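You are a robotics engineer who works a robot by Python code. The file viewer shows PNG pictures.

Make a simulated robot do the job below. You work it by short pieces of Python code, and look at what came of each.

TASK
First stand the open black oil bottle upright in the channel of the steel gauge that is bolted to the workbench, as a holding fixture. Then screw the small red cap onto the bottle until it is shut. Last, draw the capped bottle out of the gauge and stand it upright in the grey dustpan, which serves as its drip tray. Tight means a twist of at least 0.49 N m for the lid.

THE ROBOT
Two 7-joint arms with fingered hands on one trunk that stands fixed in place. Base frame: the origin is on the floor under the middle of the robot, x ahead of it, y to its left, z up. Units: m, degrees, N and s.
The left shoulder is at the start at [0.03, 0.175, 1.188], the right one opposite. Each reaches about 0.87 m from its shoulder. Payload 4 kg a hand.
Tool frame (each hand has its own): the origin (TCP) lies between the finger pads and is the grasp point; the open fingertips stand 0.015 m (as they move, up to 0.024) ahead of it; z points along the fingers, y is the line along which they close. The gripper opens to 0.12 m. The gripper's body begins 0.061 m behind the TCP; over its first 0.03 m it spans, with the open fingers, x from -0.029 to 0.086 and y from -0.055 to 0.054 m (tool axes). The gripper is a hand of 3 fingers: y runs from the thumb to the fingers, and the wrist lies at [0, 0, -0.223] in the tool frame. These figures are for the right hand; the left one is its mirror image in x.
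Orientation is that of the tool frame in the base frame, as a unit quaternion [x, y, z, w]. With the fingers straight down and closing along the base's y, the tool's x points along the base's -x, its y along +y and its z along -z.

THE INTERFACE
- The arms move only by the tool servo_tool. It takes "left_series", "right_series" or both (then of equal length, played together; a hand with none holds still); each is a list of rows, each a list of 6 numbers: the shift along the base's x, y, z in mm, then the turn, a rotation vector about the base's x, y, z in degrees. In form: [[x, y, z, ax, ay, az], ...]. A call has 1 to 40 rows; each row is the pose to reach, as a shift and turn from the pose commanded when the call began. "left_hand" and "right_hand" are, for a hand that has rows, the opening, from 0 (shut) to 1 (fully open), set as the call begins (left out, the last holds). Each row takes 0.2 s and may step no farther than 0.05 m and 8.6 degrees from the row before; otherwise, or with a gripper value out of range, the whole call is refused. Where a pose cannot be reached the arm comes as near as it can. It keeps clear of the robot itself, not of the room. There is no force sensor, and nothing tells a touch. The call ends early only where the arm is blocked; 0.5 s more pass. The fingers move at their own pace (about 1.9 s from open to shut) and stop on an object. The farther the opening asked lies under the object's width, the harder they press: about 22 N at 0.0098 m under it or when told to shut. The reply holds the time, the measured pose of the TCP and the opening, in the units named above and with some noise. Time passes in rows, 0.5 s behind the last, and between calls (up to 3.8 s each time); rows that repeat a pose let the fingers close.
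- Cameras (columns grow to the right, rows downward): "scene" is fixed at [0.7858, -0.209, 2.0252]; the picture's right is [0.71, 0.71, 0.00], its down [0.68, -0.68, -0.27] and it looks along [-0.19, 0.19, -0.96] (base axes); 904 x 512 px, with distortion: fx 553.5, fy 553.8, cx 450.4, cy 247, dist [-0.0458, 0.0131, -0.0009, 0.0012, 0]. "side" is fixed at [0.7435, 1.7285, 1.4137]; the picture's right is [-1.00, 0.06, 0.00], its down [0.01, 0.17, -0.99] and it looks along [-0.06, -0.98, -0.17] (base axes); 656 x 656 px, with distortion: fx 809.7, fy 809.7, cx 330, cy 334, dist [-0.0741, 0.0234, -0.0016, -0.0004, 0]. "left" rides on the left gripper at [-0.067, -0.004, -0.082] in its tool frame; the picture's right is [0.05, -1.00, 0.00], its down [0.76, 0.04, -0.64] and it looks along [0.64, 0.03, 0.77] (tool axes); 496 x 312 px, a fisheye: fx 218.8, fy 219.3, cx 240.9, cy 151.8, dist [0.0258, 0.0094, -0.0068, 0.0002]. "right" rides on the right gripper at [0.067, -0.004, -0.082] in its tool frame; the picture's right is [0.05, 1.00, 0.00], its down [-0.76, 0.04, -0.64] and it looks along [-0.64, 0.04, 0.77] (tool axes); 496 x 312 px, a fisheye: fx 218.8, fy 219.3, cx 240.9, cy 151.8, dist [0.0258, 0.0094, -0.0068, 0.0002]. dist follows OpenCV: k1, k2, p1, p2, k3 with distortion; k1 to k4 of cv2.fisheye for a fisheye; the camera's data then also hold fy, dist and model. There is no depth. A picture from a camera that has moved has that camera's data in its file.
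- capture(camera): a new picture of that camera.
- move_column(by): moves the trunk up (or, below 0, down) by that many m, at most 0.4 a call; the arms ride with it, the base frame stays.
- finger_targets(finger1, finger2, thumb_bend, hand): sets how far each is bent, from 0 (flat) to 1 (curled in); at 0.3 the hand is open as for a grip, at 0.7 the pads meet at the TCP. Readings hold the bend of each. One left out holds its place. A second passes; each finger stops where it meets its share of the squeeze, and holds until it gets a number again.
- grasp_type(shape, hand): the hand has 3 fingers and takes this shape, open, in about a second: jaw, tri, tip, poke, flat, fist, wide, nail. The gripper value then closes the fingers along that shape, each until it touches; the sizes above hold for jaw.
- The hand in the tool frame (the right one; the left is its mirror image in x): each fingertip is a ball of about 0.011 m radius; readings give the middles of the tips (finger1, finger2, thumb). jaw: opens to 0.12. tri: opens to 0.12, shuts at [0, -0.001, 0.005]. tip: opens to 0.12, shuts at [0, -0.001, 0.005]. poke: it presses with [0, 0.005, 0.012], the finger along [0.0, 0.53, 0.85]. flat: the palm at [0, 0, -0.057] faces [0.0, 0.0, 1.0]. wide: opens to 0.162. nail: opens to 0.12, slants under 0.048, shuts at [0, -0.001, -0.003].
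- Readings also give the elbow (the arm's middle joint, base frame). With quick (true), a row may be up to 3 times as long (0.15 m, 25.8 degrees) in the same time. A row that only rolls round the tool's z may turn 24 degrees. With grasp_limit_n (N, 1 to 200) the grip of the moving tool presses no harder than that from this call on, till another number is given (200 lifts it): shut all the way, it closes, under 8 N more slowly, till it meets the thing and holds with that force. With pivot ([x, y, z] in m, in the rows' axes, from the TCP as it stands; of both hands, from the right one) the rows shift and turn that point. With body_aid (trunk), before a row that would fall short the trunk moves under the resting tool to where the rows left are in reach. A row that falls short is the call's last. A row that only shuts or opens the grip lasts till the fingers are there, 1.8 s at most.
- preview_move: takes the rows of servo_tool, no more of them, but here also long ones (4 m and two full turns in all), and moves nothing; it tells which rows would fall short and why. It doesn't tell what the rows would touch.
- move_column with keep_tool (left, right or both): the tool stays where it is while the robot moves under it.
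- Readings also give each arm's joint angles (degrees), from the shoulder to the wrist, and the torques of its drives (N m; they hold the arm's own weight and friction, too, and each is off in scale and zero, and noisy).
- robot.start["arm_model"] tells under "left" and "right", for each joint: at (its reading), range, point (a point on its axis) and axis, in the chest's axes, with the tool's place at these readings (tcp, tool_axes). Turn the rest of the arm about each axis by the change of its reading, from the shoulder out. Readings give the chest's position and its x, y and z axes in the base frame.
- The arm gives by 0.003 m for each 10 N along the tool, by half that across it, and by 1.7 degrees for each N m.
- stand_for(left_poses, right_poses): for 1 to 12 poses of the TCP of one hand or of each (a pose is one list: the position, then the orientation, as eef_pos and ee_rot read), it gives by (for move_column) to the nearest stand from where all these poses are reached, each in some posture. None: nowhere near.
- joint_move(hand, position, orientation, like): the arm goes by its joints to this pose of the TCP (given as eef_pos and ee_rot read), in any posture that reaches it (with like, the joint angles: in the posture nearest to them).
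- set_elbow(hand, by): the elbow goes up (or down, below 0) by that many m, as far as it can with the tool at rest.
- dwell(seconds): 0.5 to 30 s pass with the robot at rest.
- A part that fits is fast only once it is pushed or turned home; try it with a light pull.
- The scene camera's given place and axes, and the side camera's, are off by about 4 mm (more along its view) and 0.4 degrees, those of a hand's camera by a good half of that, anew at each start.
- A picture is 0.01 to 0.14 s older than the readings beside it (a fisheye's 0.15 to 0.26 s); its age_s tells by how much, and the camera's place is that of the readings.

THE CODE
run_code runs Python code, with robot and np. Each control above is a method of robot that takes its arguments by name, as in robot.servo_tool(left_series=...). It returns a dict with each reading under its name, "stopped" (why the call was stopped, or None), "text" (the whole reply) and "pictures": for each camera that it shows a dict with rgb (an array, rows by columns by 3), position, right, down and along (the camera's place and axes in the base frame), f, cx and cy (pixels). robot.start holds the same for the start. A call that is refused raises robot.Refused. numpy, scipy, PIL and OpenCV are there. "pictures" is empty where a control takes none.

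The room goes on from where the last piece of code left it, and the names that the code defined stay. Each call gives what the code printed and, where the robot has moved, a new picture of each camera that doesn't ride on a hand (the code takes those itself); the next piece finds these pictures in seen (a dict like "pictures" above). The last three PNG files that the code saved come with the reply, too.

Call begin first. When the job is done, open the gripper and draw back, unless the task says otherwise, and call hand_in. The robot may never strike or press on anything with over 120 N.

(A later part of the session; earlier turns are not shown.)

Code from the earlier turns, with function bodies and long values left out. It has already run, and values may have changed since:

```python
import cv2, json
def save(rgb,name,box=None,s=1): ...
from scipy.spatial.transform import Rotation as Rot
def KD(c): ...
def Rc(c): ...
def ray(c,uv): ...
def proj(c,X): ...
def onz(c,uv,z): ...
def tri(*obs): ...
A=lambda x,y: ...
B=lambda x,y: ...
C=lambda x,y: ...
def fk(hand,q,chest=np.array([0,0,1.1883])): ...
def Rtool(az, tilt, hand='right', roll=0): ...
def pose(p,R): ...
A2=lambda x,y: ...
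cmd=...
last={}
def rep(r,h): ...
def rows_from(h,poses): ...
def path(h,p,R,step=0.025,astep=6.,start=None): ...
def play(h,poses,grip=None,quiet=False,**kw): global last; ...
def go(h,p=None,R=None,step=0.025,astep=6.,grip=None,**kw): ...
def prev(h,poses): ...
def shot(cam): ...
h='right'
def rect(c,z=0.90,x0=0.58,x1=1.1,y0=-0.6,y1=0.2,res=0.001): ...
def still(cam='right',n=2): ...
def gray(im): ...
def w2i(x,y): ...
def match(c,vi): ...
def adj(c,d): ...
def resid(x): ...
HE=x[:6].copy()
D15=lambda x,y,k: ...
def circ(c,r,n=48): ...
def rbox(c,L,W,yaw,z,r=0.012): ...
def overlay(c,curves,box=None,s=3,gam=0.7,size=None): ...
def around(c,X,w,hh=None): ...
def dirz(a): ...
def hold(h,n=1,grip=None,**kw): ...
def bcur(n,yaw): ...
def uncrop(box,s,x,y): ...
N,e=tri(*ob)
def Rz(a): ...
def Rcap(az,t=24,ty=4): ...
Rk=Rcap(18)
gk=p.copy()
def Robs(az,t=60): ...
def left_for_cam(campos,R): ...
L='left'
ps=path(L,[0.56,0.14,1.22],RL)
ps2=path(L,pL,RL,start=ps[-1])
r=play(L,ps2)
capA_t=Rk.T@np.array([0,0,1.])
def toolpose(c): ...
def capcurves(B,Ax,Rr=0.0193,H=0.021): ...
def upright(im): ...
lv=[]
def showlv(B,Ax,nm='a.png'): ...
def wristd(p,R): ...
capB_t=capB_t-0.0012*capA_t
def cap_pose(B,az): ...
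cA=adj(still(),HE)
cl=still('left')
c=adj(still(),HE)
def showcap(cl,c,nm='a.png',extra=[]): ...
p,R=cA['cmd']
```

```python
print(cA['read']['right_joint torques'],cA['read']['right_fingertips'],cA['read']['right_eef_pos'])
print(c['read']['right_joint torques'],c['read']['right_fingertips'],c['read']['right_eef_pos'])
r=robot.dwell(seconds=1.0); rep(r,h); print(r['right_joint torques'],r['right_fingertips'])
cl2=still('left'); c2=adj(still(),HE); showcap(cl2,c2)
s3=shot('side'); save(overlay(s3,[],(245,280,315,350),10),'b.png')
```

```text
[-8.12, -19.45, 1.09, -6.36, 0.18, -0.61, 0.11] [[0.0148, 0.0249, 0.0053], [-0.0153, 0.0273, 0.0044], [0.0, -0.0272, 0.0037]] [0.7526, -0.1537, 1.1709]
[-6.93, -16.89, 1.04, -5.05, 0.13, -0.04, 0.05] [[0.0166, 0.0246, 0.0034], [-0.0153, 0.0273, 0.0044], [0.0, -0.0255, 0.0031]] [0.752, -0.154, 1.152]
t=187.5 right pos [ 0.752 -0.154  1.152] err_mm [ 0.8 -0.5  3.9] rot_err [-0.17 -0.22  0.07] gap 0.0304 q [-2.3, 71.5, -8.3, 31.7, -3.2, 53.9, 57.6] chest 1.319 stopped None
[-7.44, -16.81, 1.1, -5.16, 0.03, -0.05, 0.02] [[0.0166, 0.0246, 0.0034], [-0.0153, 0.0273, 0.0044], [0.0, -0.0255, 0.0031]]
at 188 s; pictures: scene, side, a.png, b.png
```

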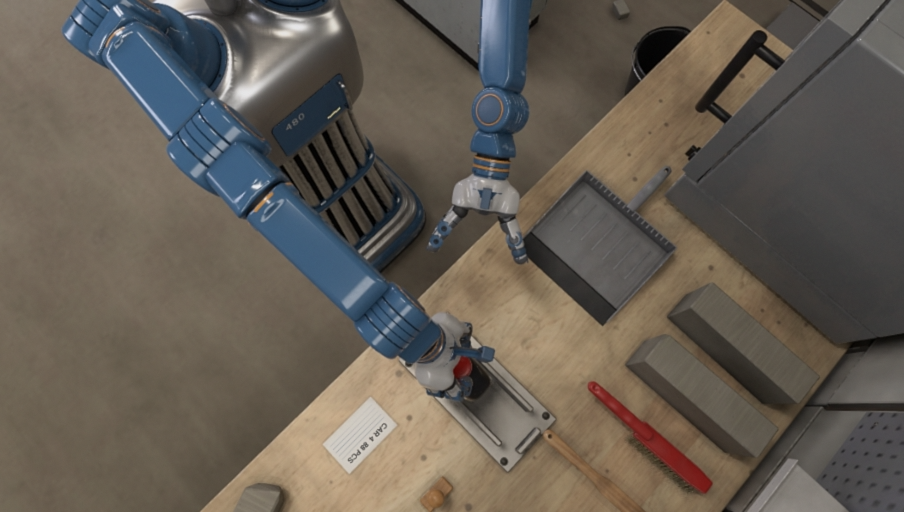

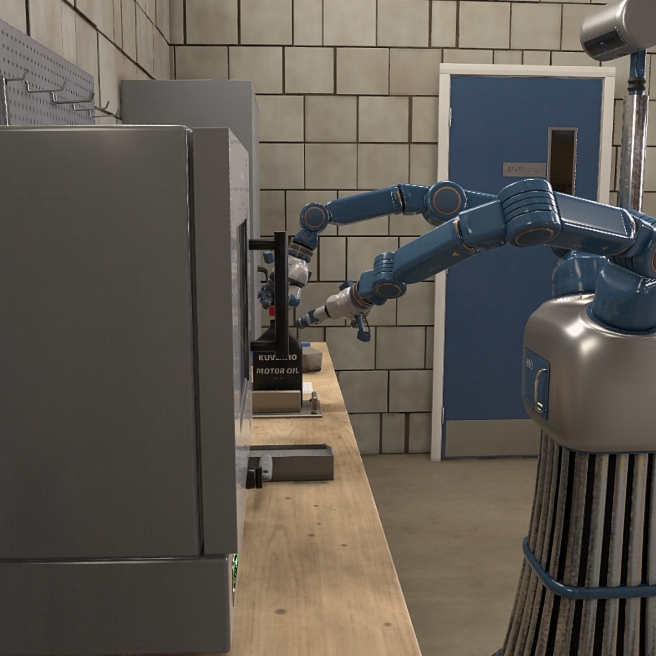

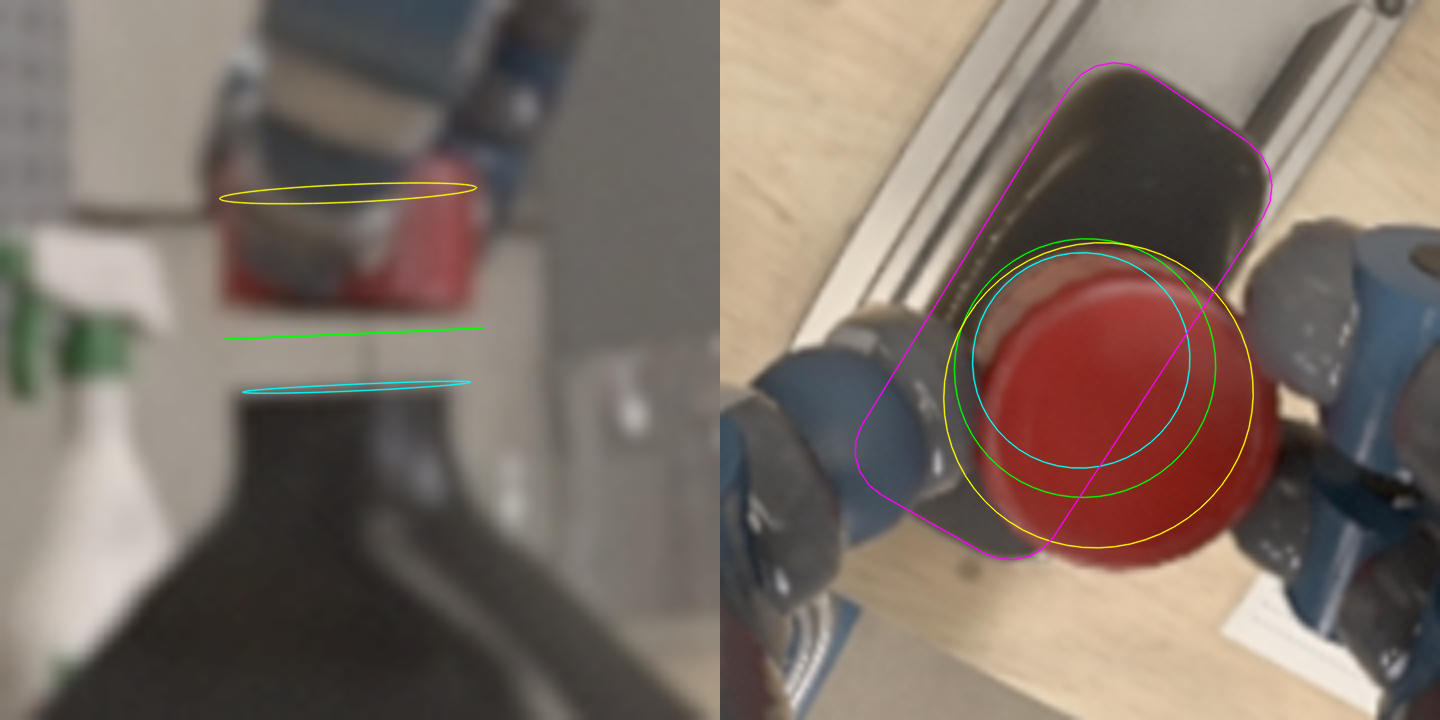

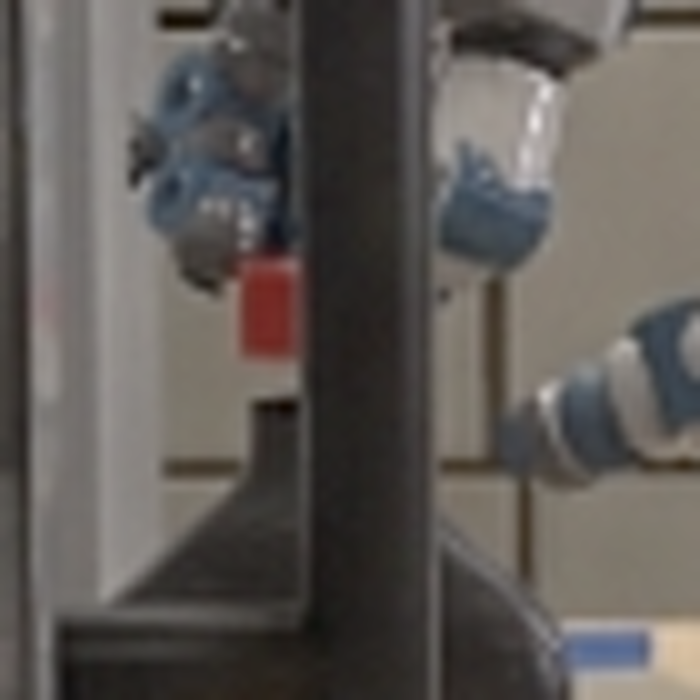

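```python
def avg_t(n=3):
    rs=[robot.dwell(seconds=0.5) for i in range(n)]
    return np.mean([r['right_joint torques'] for r in rs],0),rs[-1]
ims=[]
for dz in (0.011,0.014,0.017,0.020):
    go(h,*cap_pose(N+[0,0,dz],30),step=0.003)
    t,r=avg_t(2); print(dz,t,r['right_fingertips'])
    cl=shot('left'); c=adj(shot('right'),HE)
    ims.append(np.vstack([upright(overlay(cl,[],around(cl,N+[0,0,0.012],25,30),8,0.8)),overlay(c,[],(195,85,295,195),4,0.8)]))
save(np.hstack(ims),'a.png')
```

```text
t=189.4 right pos [ 0.7523 -0.1537  1.1526] err_mm [ 1.1 -0.2  1.5] rot_err [-0.2  -0.11  0.07] gap 0.0312 q [-2.4, 71.7, -8.3, 31.3, -3.2, 54.4, 57.6] chest 1.3189 stopped None
0.011 [ -7.46  -17.84    1.27   -5.775   0.03    0.05    0.035] [[0.0141, 0.0254, 0.0037], [-0.0151, 0.0268, 0.0038], [0.0003, -0.0271, 0.0032]]
t=191.2 right pos [ 0.7515 -0.1523  1.1541] err_mm [0.3 1.2 0. ] rot_err [-0.07 -0.19  0.09] gap 0.0292 q [-2.5, 71.7, -8.4, 30.8, -3.3, 54.9, 57.7] chest 1.3189 stopped None
0.014 [ -8.245 -19.67    1.495  -6.58    0.065  -0.285   0.075] [[0.0143, 0.025, 0.0039], [-0.0148, 0.0269, 0.0052], [0.0002, -0.0268, 0.0027]]
t=192.9 right pos [ 0.7508 -0.1527  1.1576] err_mm [-0.4  0.8  0.5] rot_err [-0.23 -0.01  0.07] gap 0.0304 q [-2.6, 71.7, -8.4, 30.2, -3.3, 55.5, 57.8] chest 1.319 stopped None
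0.017 [ -8.41  -19.17    1.43   -6.835   0.175  -0.53    0.07 ] [[0.0143, 0.025, 0.0039], [-0.0148, 0.0269, 0.0052], [0.0002, -0.0268, 0.0027]]
t=195.2 right pos [ 0.7512 -0.1535  1.1605] err_mm [-0.   0.   0.4] rot_err [-0.17 -0.22  0.07] gap 0.0304 q [-2.7, 71.1, -8.5, 31.1, -3.3, 55.3, 57.8] chest 1.319 stopped None
0.02 [ -8.035 -19.22    1.545  -6.555   0.155  -0.555   0.085] [[0.0143, 0.025, 0.0039], [-0.0148, 0.0269, 0.0052], [0.0002, -0.0268, 0.0027]]
at 196 s; pictures: scene, side, a.png
```

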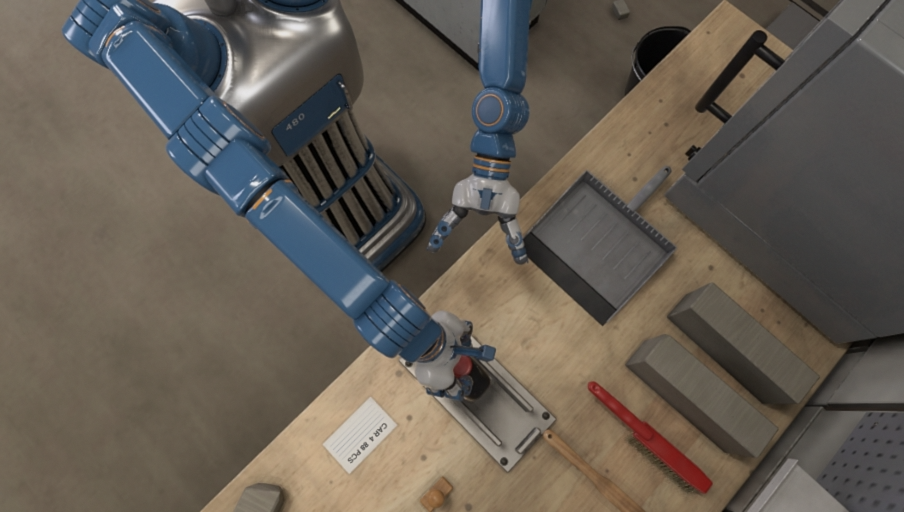

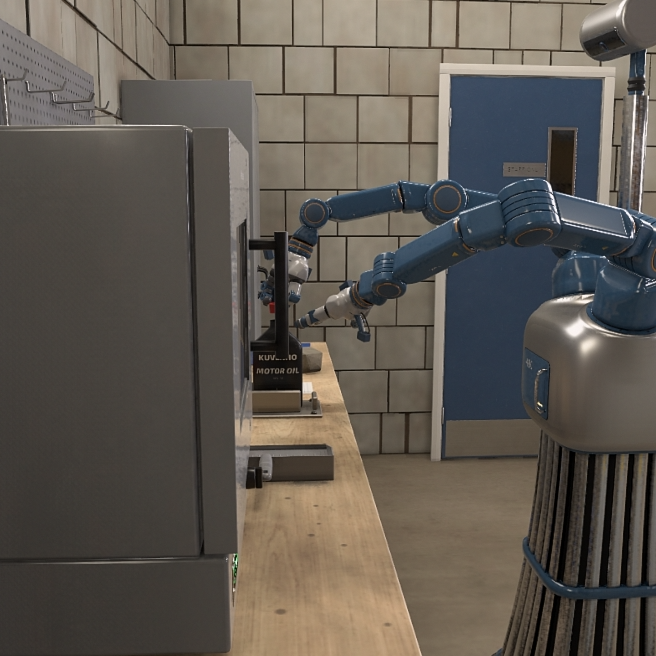

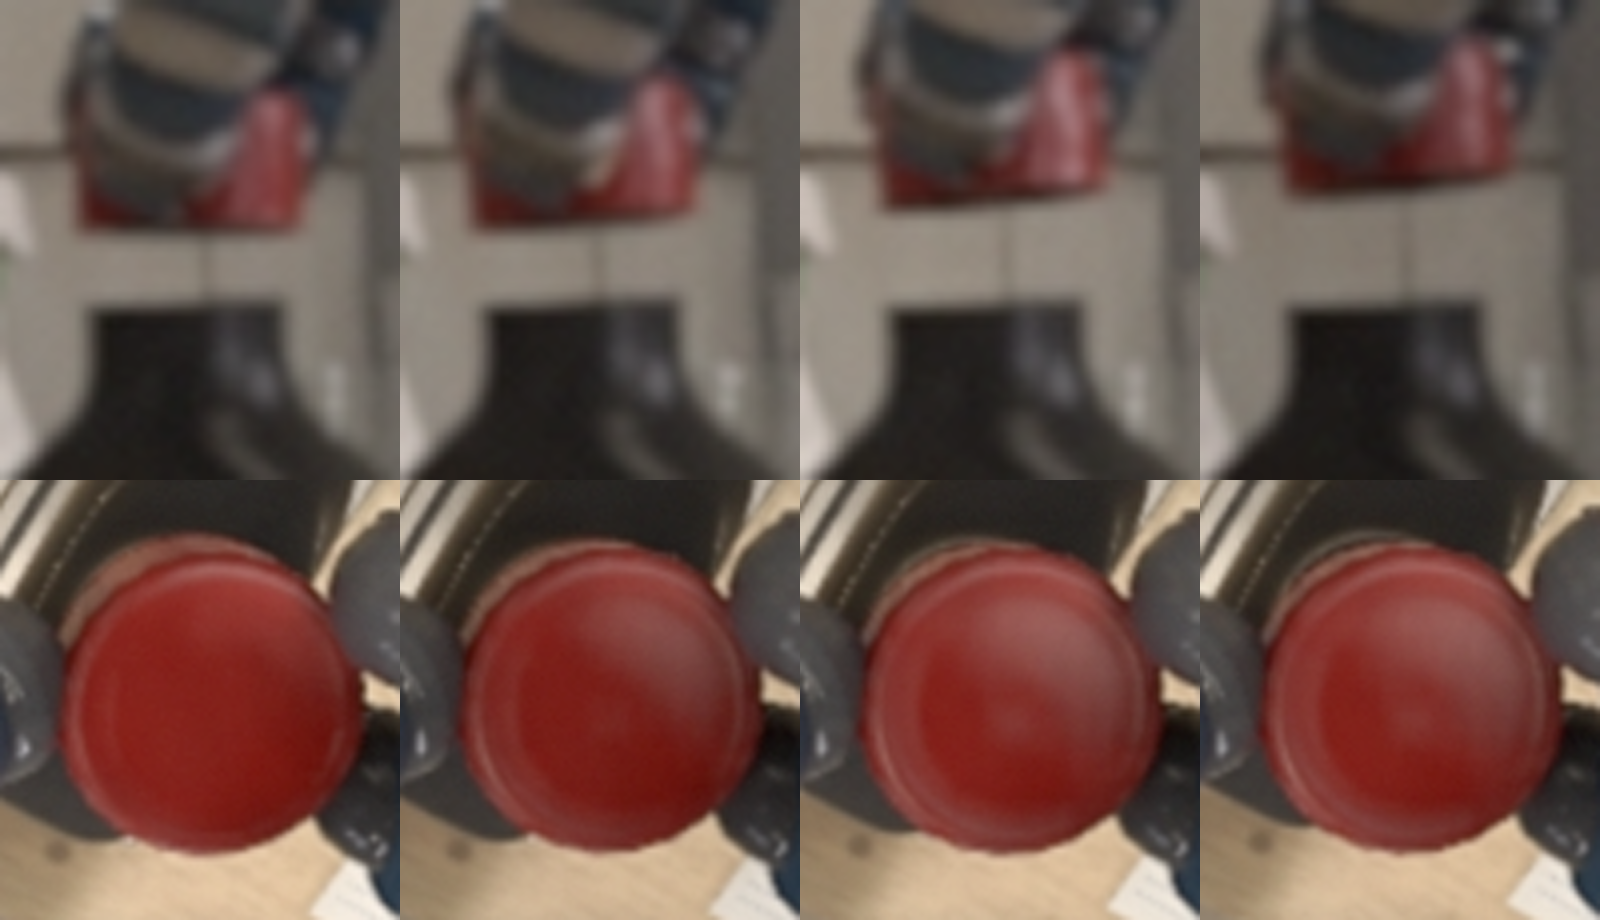

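```python
def vplane(c,X,w=0.03,zlo=-0.025,zhi=0.045,res=0.0001):
    d=np.array(X)-c['position']; d[2]=0; d/=np.linalg.norm(d); u=np.array([d[1],-d[0],0])
    us=np.arange(-w,w,res); zs=np.arange(zhi,zlo,-res); U,Z=np.meshgrid(us,zs)
    Pw=np.array(X)+U[...,None]*u+Z[...,None]*np.array([0,0,1.])
    uv=proj(c,Pw.reshape(-1,3)).reshape(*U.shape,2).astype(np.float32)
    return cv2.remap(c['rgb'],uv[...,0],uv[...,1],cv2.INTER_CUBIC),u,us,zs
def grid(im,us,zs,gam=0.8):
    im=(255*(im/255.)**gam).astype(np.uint8).copy()
    for k in range(-30,31,5):
        j=int(np.argmin(abs(us-k/1000)))
        for i in range(0,im.shape[0],50): cv2.circle(im,(j,i),2 if k==0 else 1,(0,255,0),-1)
    i=int(np.argmin(abs(zs))); cv2.line(im,(0,i),(30,i),(255,255,0),1);cv2.line(im,(im.shape[1]-30,i),(im.shape[1],i),(255,255,0),1)
    return im
def multi(cam,n=4):
    cs=[]
    for i in range(n):
        robot.dwell(seconds=0.5); cs.append(robot.capture(camera=cam)['pictures'][cam])
    c=dict(cs[-1]); c['rgb']=np.mean([k['rgb'] for k in cs],0).round().astype(np.uint8); return c
go(h,*cap_pose(N+[0,0,0.018],30),step=0.003)
# observer closer, at az -55
def obs_pose(az,d,z=1.125):
    R=Robs(az); cam=N-d*dirz(az); cam[2]=z; return left_for_cam(cam,R),R
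go(L,*obs_pose(-55,0.25),step=0.012)
o1=multi('left')
ps=path(L,*obs_pose(-40,0.26),step=0.012,astep=3); ps+=path(L,*obs_pose(-25,0.26),step=0.012,astep=3,start=ps[-1])
print(prev(L,ps))
sm=multi('side')
ims=[]
for c in (o1,sm):
    im,u,us,zs=vplane(c,N); print(u); ims.append(grid(im,us,zs))
save(np.hstack(ims),'a.png')
```

```text
t=196.7 right pos [ 0.7499 -0.1525  1.1587] err_mm [-1.3  1.   0.6] rot_err [-0.23 -0.01  0.07] gap 0.0304 q [-2.7, 71.2, -8.5, 31.3, -3.3, 55.1, 57.9] chest 1.319 stopped None
t=198.3 left pos [ 0.6669 -0.039   1.1416] err_mm [ 0.1 -1.7 -0.4] rot_err [ 0.13  0.27 -0.04] gap 0.12 q [22.4, 69.1, 43.2, 81.2, -17.9, 9.6, -148.1] chest 1.3189 stopped None
every row is in reach
left fingertips at the last pose, as now bent (base frame): [[0.578, -0.156, 1.127], [0.591, -0.162, 1.153], [0.644, -0.028, 1.141]]
[-0.82   -0.5724  0.    ]
[-1.     -0.0053  0.    ]
at 202 s; pictures: scene, side, a.png
```

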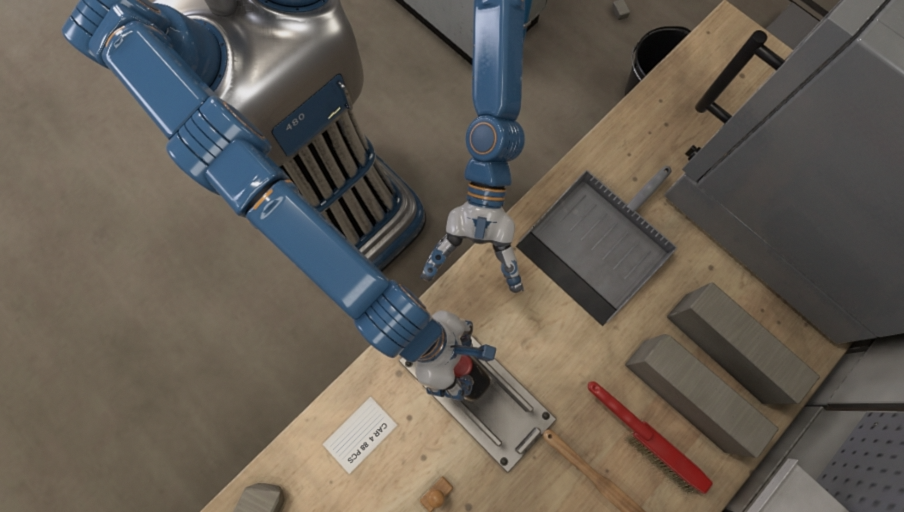

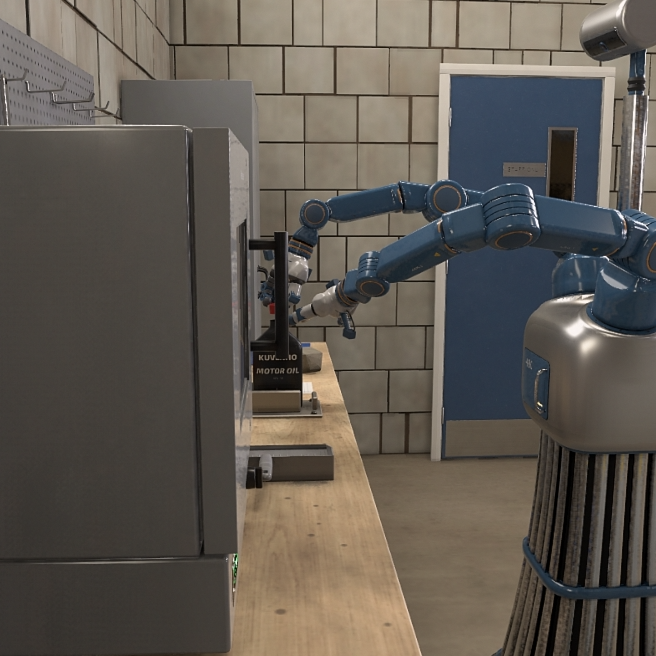

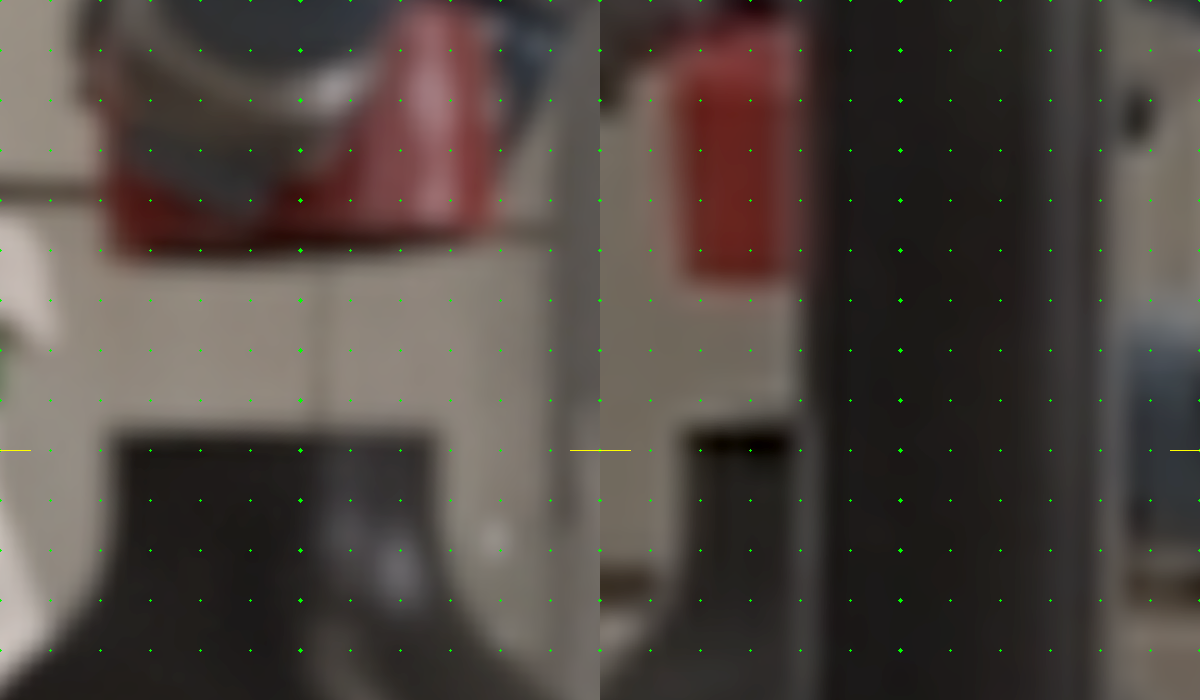

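```python
p,R=cmd[h]
Bw=N+np.array([-0.0023,-0.0014,0.018]); Aw=np.array([np.tan(np.radians(3.0)),np.tan(np.radians(2.2)),1.]);Aw/=np.linalg.norm(Aw)
capB_t=R.T@(Bw-p); capA_t=R.T@Aw; print(capB_t,capA_t)
def level(R,At):
    a=R@At; ax=np.cross(a,[0,0,1.]); return Rot.from_rotvec(ax/np.linalg.norm(ax)*np.arccos(a[2]/np.linalg.norm(a))).as_matrix()@R
Rl0=Rz(-30)@level(R,capA_t)
def cap_pose(B,az): 
    R=Rz(az)@Rl0; return np.array(B)-R@capB_t,R
for az in (45,40,33,20,10,0,-12,-18,-25): print(az,round(wristd(*cap_pose(N,az)),4))
go(h,*cap_pose(N+[0,0,0.018],30),step=0.003,astep=1)
o1=multi('left')
play(L,ps)
o2=multi('left'); sm=multi('side'); print(last['right_elbow'],last['left_elbow']); rep(last,h)
def showv(cs,nm='a.png',X=None):
    ims=[]
    for c in cs:
        im,u,us,zs=vplane(c,N if X is None else X); print('u',u); ims.append(grid(im,us,zs))
    save(np.hstack(ims),nm)
showv([o1,o2,sm])
```

```text
[-0.0101  0.0002  0.0202] [ 0.464   0.0626 -0.8836]
45 0.6403
40 0.6346
33 0.628
20 0.62
10 0.618
0 0.6198
-12 0.6266
-18 0.6319
-25 0.6394
t=203.8 right pos [ 0.7515 -0.1531  1.1589] err_mm [-0.9 -0.1  0.8] rot_err [-0.35  0.15  0.23] gap 0.0304 q [-1.9, 67.4, -7.0, 39.6, -2.2, 47.6, 56.4] chest 1.3189 stopped None
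t=209.1 left pos [ 0.6111 -0.0923  1.1417] err_mm [ 0.2 -0.2 -0.3] rot_err [0.01 0.04 0.06] gap 0.12 q [-8.2, 58.1, 15.9, 104.0, 19.1, -37.4, -136.5] chest 1.319 stopped None
[0.3505, -0.1994, 1.4082] [0.3271, 0.1727, 1.4755]
t=209.1 right pos [ 0.7514 -0.1528  1.1589] err_mm [-1.   0.2  0.8] rot_err [-0.35  0.15  0.23] gap 0.0308 q [-2.0, 67.4, -7.0, 39.6, -2.2, 47.7, 56.4] chest 1.319 stopped None
u [-0.8201 -0.5722  0.    ]
u [-0.4192 -0.9079  0.    ]
u [-1.     -0.0053  0.    ]
at 213 s; pictures: scene, side, a.png
```

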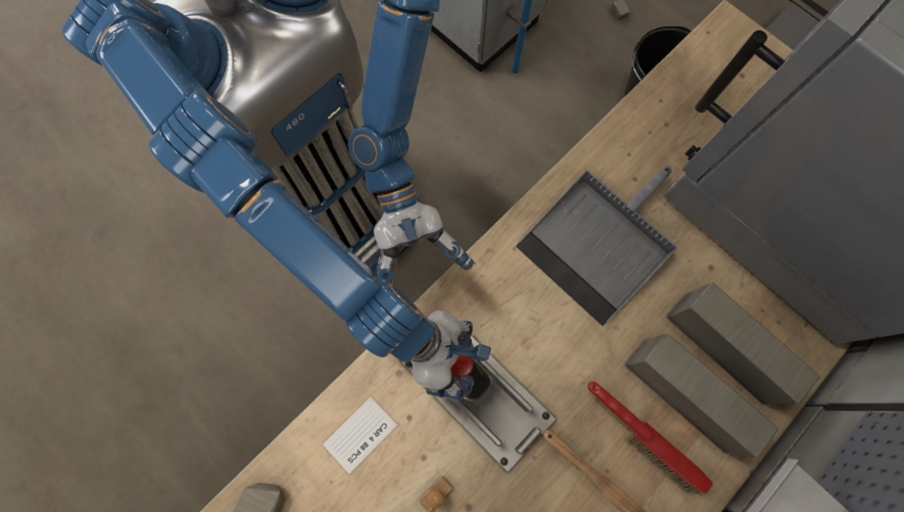

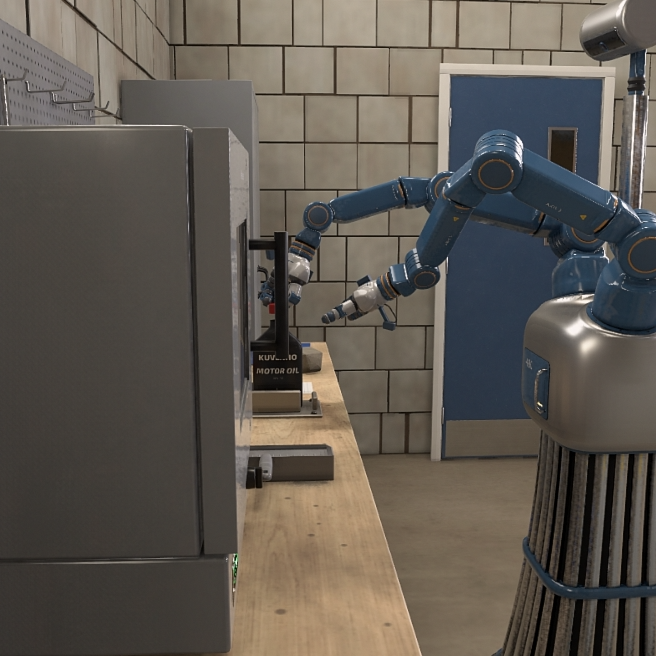

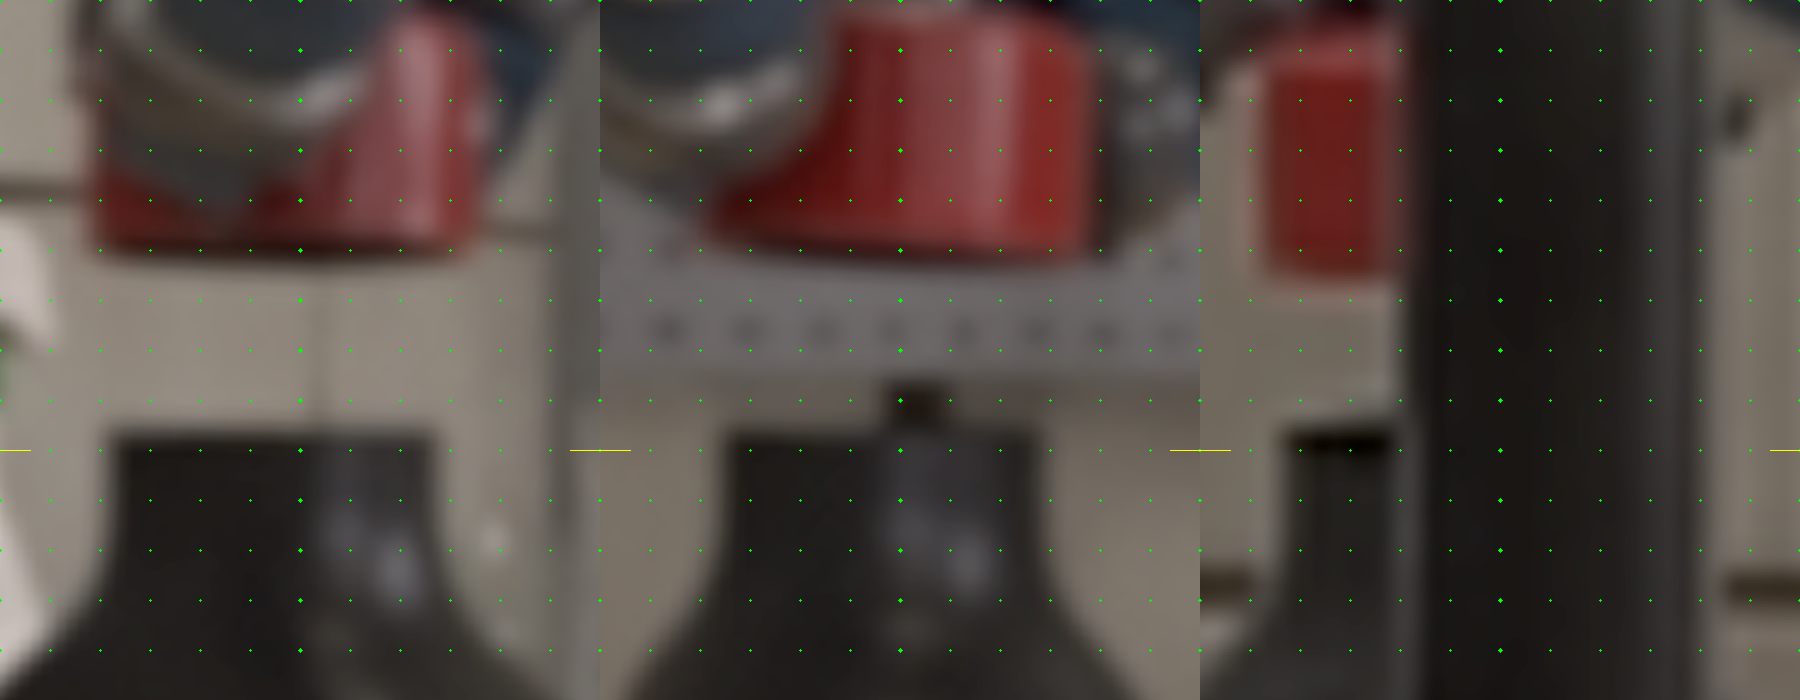

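```python
p,R=cmd[h]
Bw=N+np.array([-0.0004,-0.0016,0.018]); Aw=np.array([np.tan(np.radians(0.7)),np.tan(np.radians(-2.5)),1.]);Aw/=np.linalg.norm(Aw)
capB_t=R.T@(Bw-p); capA_t=R.T@Aw; print(capB_t,capA_t)
Rl0=Rz(-30)@level(R,capA_t)
go(h,*cap_pose(N+[0,0,0.017],30),step=0.003,astep=1)
o=[multi('left',2)]
for dz in (0.015,0.013,0.011,0.009):
    go(h,*cap_pose(N+[0,0,dz],30),step=0.003)
    t,r=avg_t(2); print(dz,t,r['right_fingertips'])
    if t[5]>-0.25: break
o.append(multi('left',2)); sm=multi('side',2)
showv(o+[sm])
c=adj(shot('right'),HE); save(overlay(c,[],(160,60,330,220),4,0.8),'b.png')
```

```text
[-0.0112  0.0014  0.0197] [ 0.4524  0.1063 -0.8854]
t=214.3 right pos [ 0.7514 -0.1514  1.1573] err_mm [-1.1 -1.   0.4] rot_err [ 0.17 -0.07  0.32] gap 0.0308 q [-3.2, 66.9, -8.4, 41.3, -3.4, 45.7, 57.4] chest 1.319 stopped None
t=215.7 right pos [ 0.7535 -0.1504  1.1538] err_mm [ 1.  -0.  -1.1] rot_err [ 0.17 -0.07  0.32] gap 0.0307 q [-3.2, 67.1, -8.4, 41.5, -3.4, 45.3, 57.4] chest 1.3189 stopped None
0.015 [ -8.225 -19.215   1.35   -6.68    0.175  -0.615   0.07 ] [[0.0148, 0.0252, 0.0037], [-0.0148, 0.0269, 0.0052], [0.0002, -0.0268, 0.0027]]
t=217.4 right pos [ 0.7534 -0.1505  1.1533] err_mm [ 0.9 -0.1  0.4] rot_err [ 0.17 -0.07  0.32] gap 0.0307 q [-3.2, 67.2, -8.4, 41.6, -3.4, 45.1, 57.4] chest 1.319 stopped None
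0.013 [ -7.875 -18.73    1.34   -6.56    0.15   -0.585   0.115] [[0.0148, 0.0252, 0.0037], [-0.0148, 0.0269, 0.0052], [0.0002, -0.0268, 0.0027]]
t=218.8 right pos [ 0.7524 -0.1501  1.1523] err_mm [-0.1  0.3  1.4] rot_err [ 0.17 -0.07  0.32] gap 0.0308 q [-3.1, 67.5, -8.4, 41.2, -3.3, 45.2, 57.3] chest 1.3189 stopped None
0.011 [ -8.43  -19.315   1.685  -6.66    0.17   -0.635   0.04 ] [[0.0148, 0.0252, 0.0037], [-0.0148, 0.0269, 0.0052], [0.0002, -0.0268, 0.0027]]
t=220.3 right pos [ 0.7519 -0.1513  1.1493] err_mm [-0.6 -0.9  0.4] rot_err [ 0.17 -0.07  0.32] gap 0.0307 q [-3.0, 67.6, -8.4, 41.5, -3.3, 44.8, 57.3] chest 1.3189 stopped None
0.009 [ -8.08  -19.38    1.615  -6.8     0.105  -0.645   0.045] [[0.0146, 0.0255, 0.0049], [-0.0148, 0.0269, 0.0052], [-0.0003, -0.0262, 0.0027]]
u [-0.4192 -0.9079  0.    ]
u [-0.4192 -0.9079  0.    ]
u [-1.     -0.0053  0.    ]
at 223 s; pictures: scene, side, a.png, b.png
```

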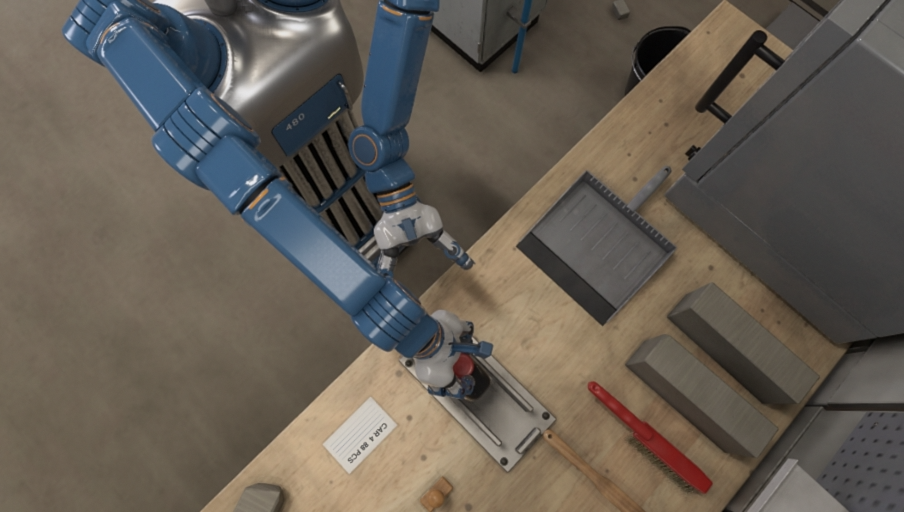

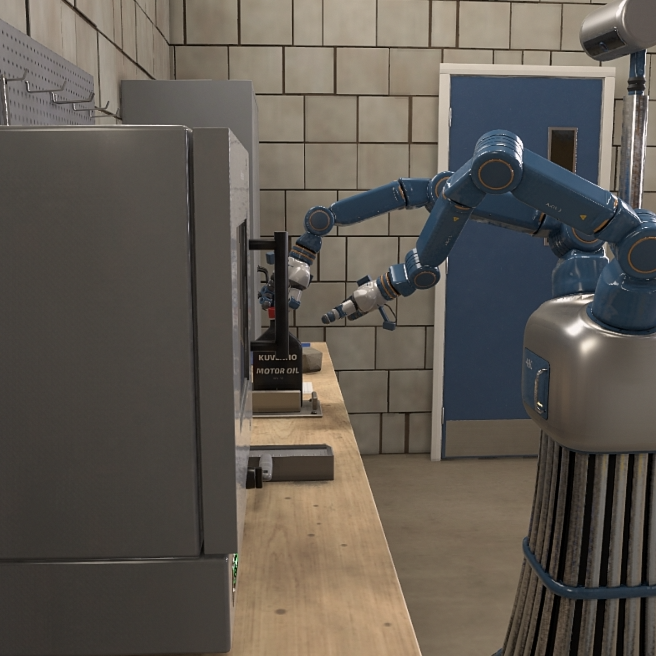

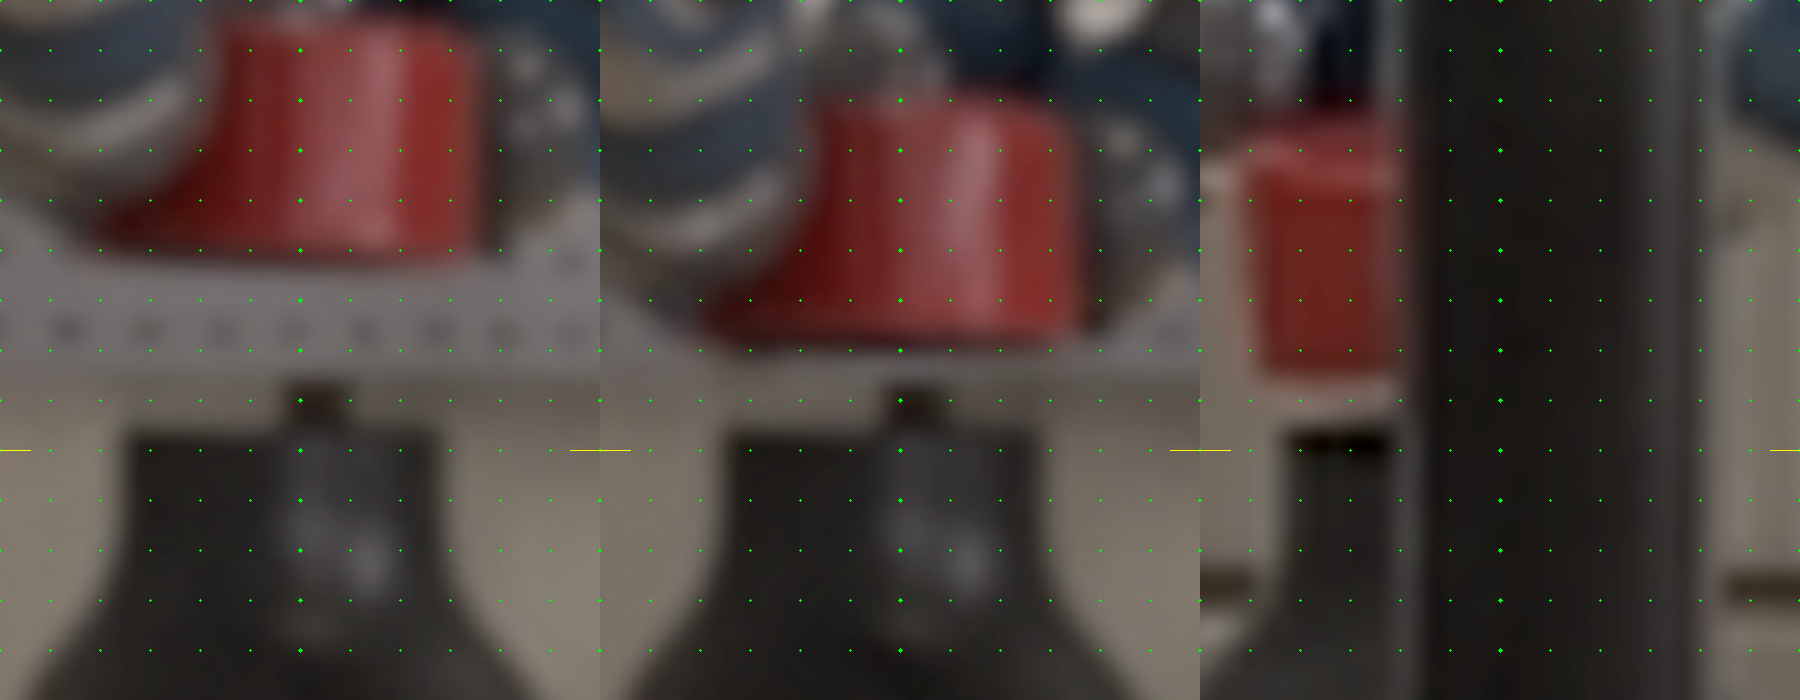

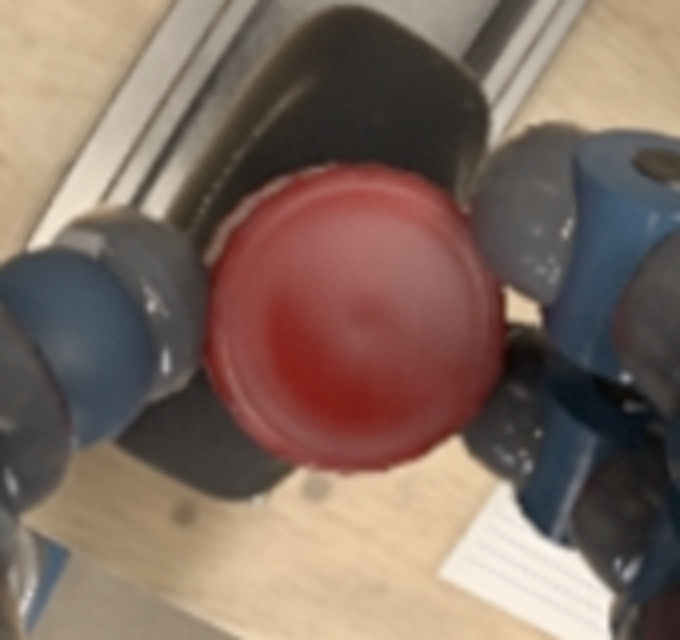

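```python
for dz in (0.007,0.005,0.003,0.001,-0.001,-0.003,-0.005):
    go(h,*cap_pose(N+[0,0,dz],30),step=0.003)
    t,r=avg_t(2); print(dz,t,r['right_fingertips'])
    if t[5]>-0.33 or t[1]>-17.5: break
o=multi('left',2); sm=multi('side',2)
showv([o,sm])
c=adj(shot('right'),HE); save(overlay(c,[],(160,60,330,220),4,0.8),'b.png')
```

```text
t=223.8 right pos [ 0.7522 -0.1506  1.1477] err_mm [-0.3 -0.2  0.8] rot_err [ 0.17 -0.07  0.32] gap 0.0297 q [-3.0, 67.4, -8.4, 42.2, -3.3, 44.3, 57.3] chest 1.3189 stopped None
0.007 [ -8.22  -19.24    1.64   -6.69    0.145  -0.625   0.045] [[0.0146, 0.0255, 0.0049], [-0.0149, 0.0278, 0.0055], [-0.0003, -0.0262, 0.0027]]
t=225.6 right pos [ 0.7518 -0.151   1.1447] err_mm [-0.7 -0.6 -0.2] rot_err [ 0.17 -0.07  0.32] gap 0.0295 q [-2.9, 67.5, -8.4, 42.4, -3.3, 44.0, 57.2] chest 1.319 stopped None
0.005 [ -8.18  -19.29    1.505  -7.035   0.115  -0.65    0.07 ] [[0.0146, 0.0255, 0.0049], [-0.0149, 0.0278, 0.0055], [-0.0003, -0.0262, 0.0027]]
t=227.1 right pos [ 0.7528 -0.1493  1.1428] err_mm [ 0.3  1.1 -0.1] rot_err [ 0.17 -0.07  0.32] gap 0.0296 q [-2.8, 67.9, -8.4, 41.8, -3.3, 44.2, 57.2] chest 1.319 stopped None
0.003 [ -7.85  -18.815   1.605  -6.715   0.15   -0.595   0.06 ] [[0.0136, 0.0219, 0.0031], [-0.0152, 0.0267, 0.0041], [-0.0003, -0.0262, 0.0027]]
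t=228.8 right pos [ 0.7516 -0.15    1.1427] err_mm [-0.9  0.4  1.8] rot_err [ 0.2  -0.17  0.32] gap 0.0292 q [-2.8, 67.8, -8.4, 42.4, -3.3, 43.6, 57.2] chest 1.319 stopped None
0.001 [ -7.945 -18.07    1.575  -5.33    0.165  -0.245   0.09 ] [[0.0153, 0.0216, 0.0041], [-0.0152, 0.0267, 0.0041], [-0.0003, -0.0262, 0.0027]]
u [-0.419 -0.908  0.   ]
u [-1.     -0.0053  0.    ]
at 232 s; pictures: scene, side, a.png, b.png
```

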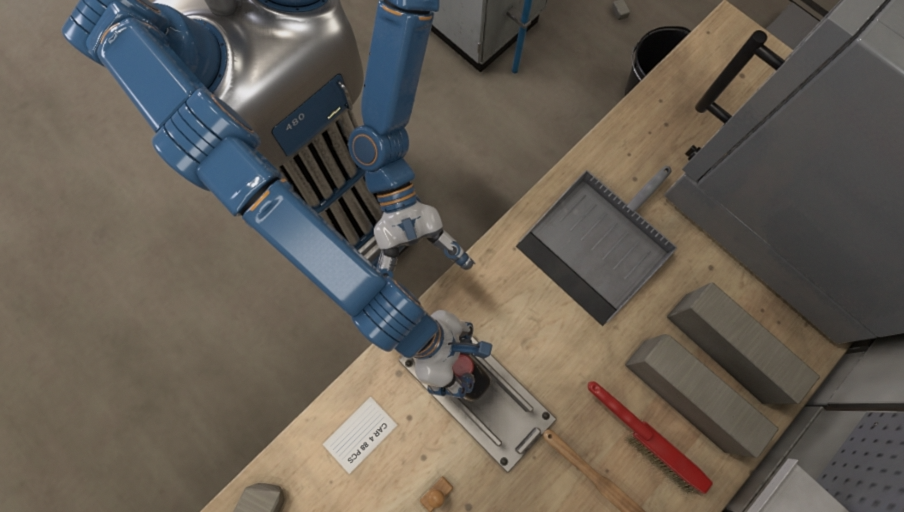

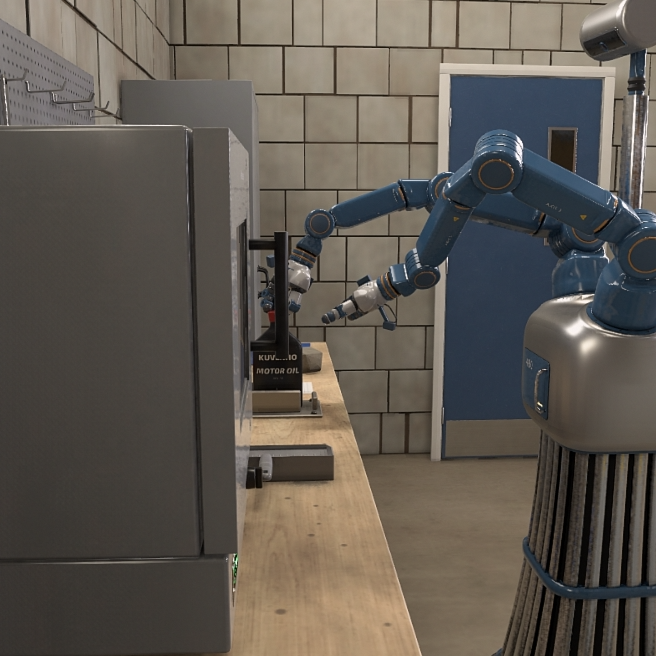

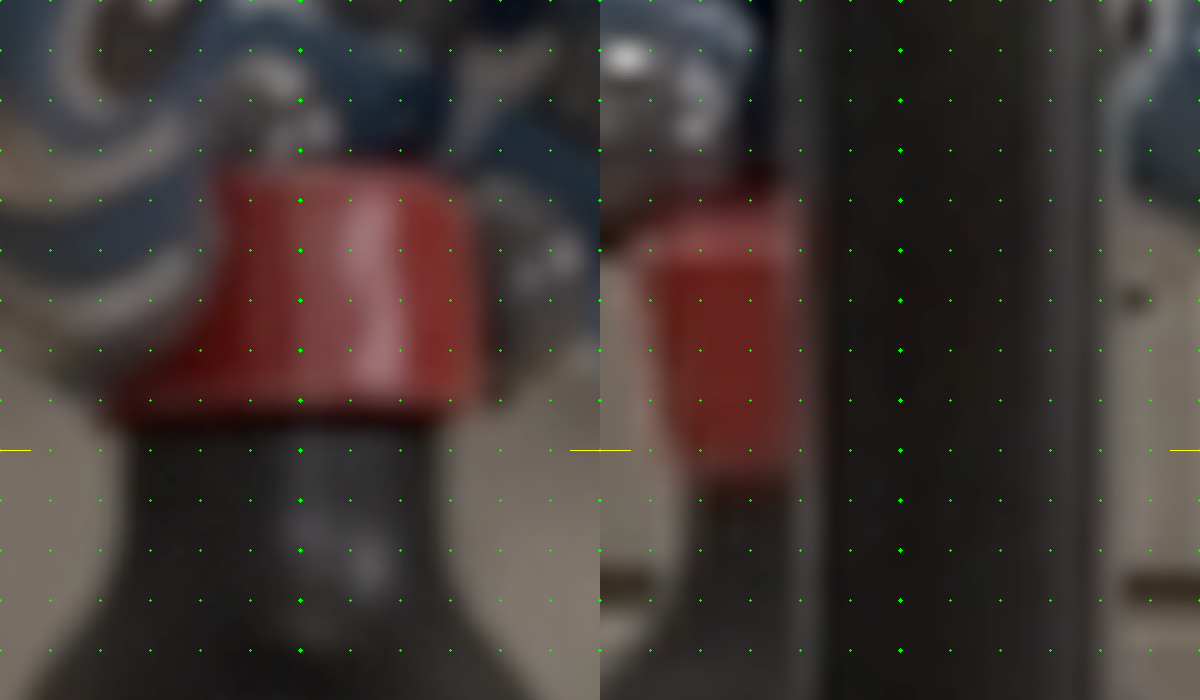

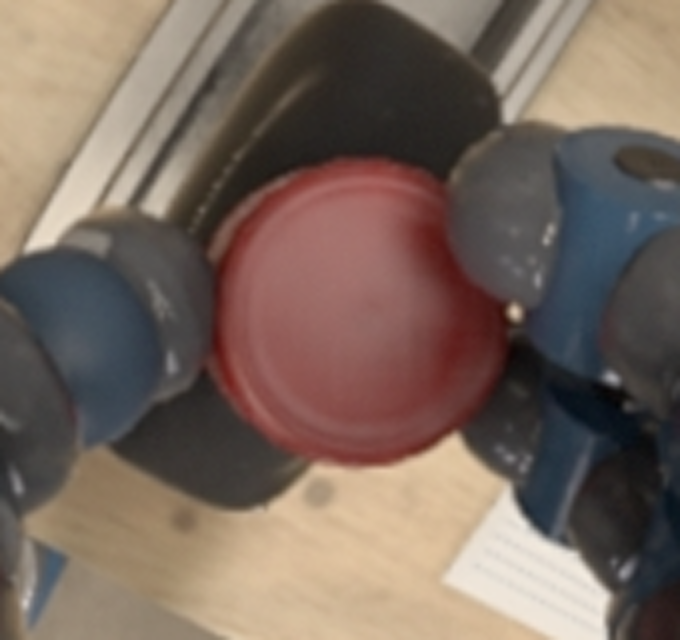

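```python
go(h,*cap_pose(N+[0,0,0.002],30),step=0.003)
r=hold(h,3,0.32); r=hold(h,3,0.45)
o=multi('left',2); sm=multi('side',2)
showv([o,sm])
c=adj(shot('right'),HE); save(overlay(c,capcurves(N+[0,0,0.0],np.array([0,0,1.])),(140,50,350,230),4,0.8),'b.png')
```

```text
t=232.3 right pos [ 0.7515 -0.1498  1.1425] err_mm [-1.   0.6  0.6] rot_err [ 0.17 -0.07  0.32] gap 0.0283 q [-2.8, 67.9, -8.4, 42.0, -3.3, 43.9, 57.1] chest 1.3189 stopped None
t=233.8 right pos [ 0.7518 -0.1499  1.1428] err_mm [-0.7  0.5  0.9] rot_err [ 0.17 -0.07  0.32] gap 0.0388 q [-2.8, 68.0, -8.4, 41.9, -3.3, 44.0, 57.1] chest 1.319 stopped None
t=235.0 right pos [ 0.7518 -0.1499  1.1428] err_mm [-0.7  0.5  0.9] rot_err [ 0.17 -0.07  0.32] gap 0.0536 q [-2.8, 68.0, -8.4, 41.9, -3.3, 44.0, 57.1] chest 1.319 stopped None
u [-0.4192 -0.9079  0.    ]
u [-1.     -0.0053  0.    ]
at 237 s; pictures: scene, side, a.png, b.png
```

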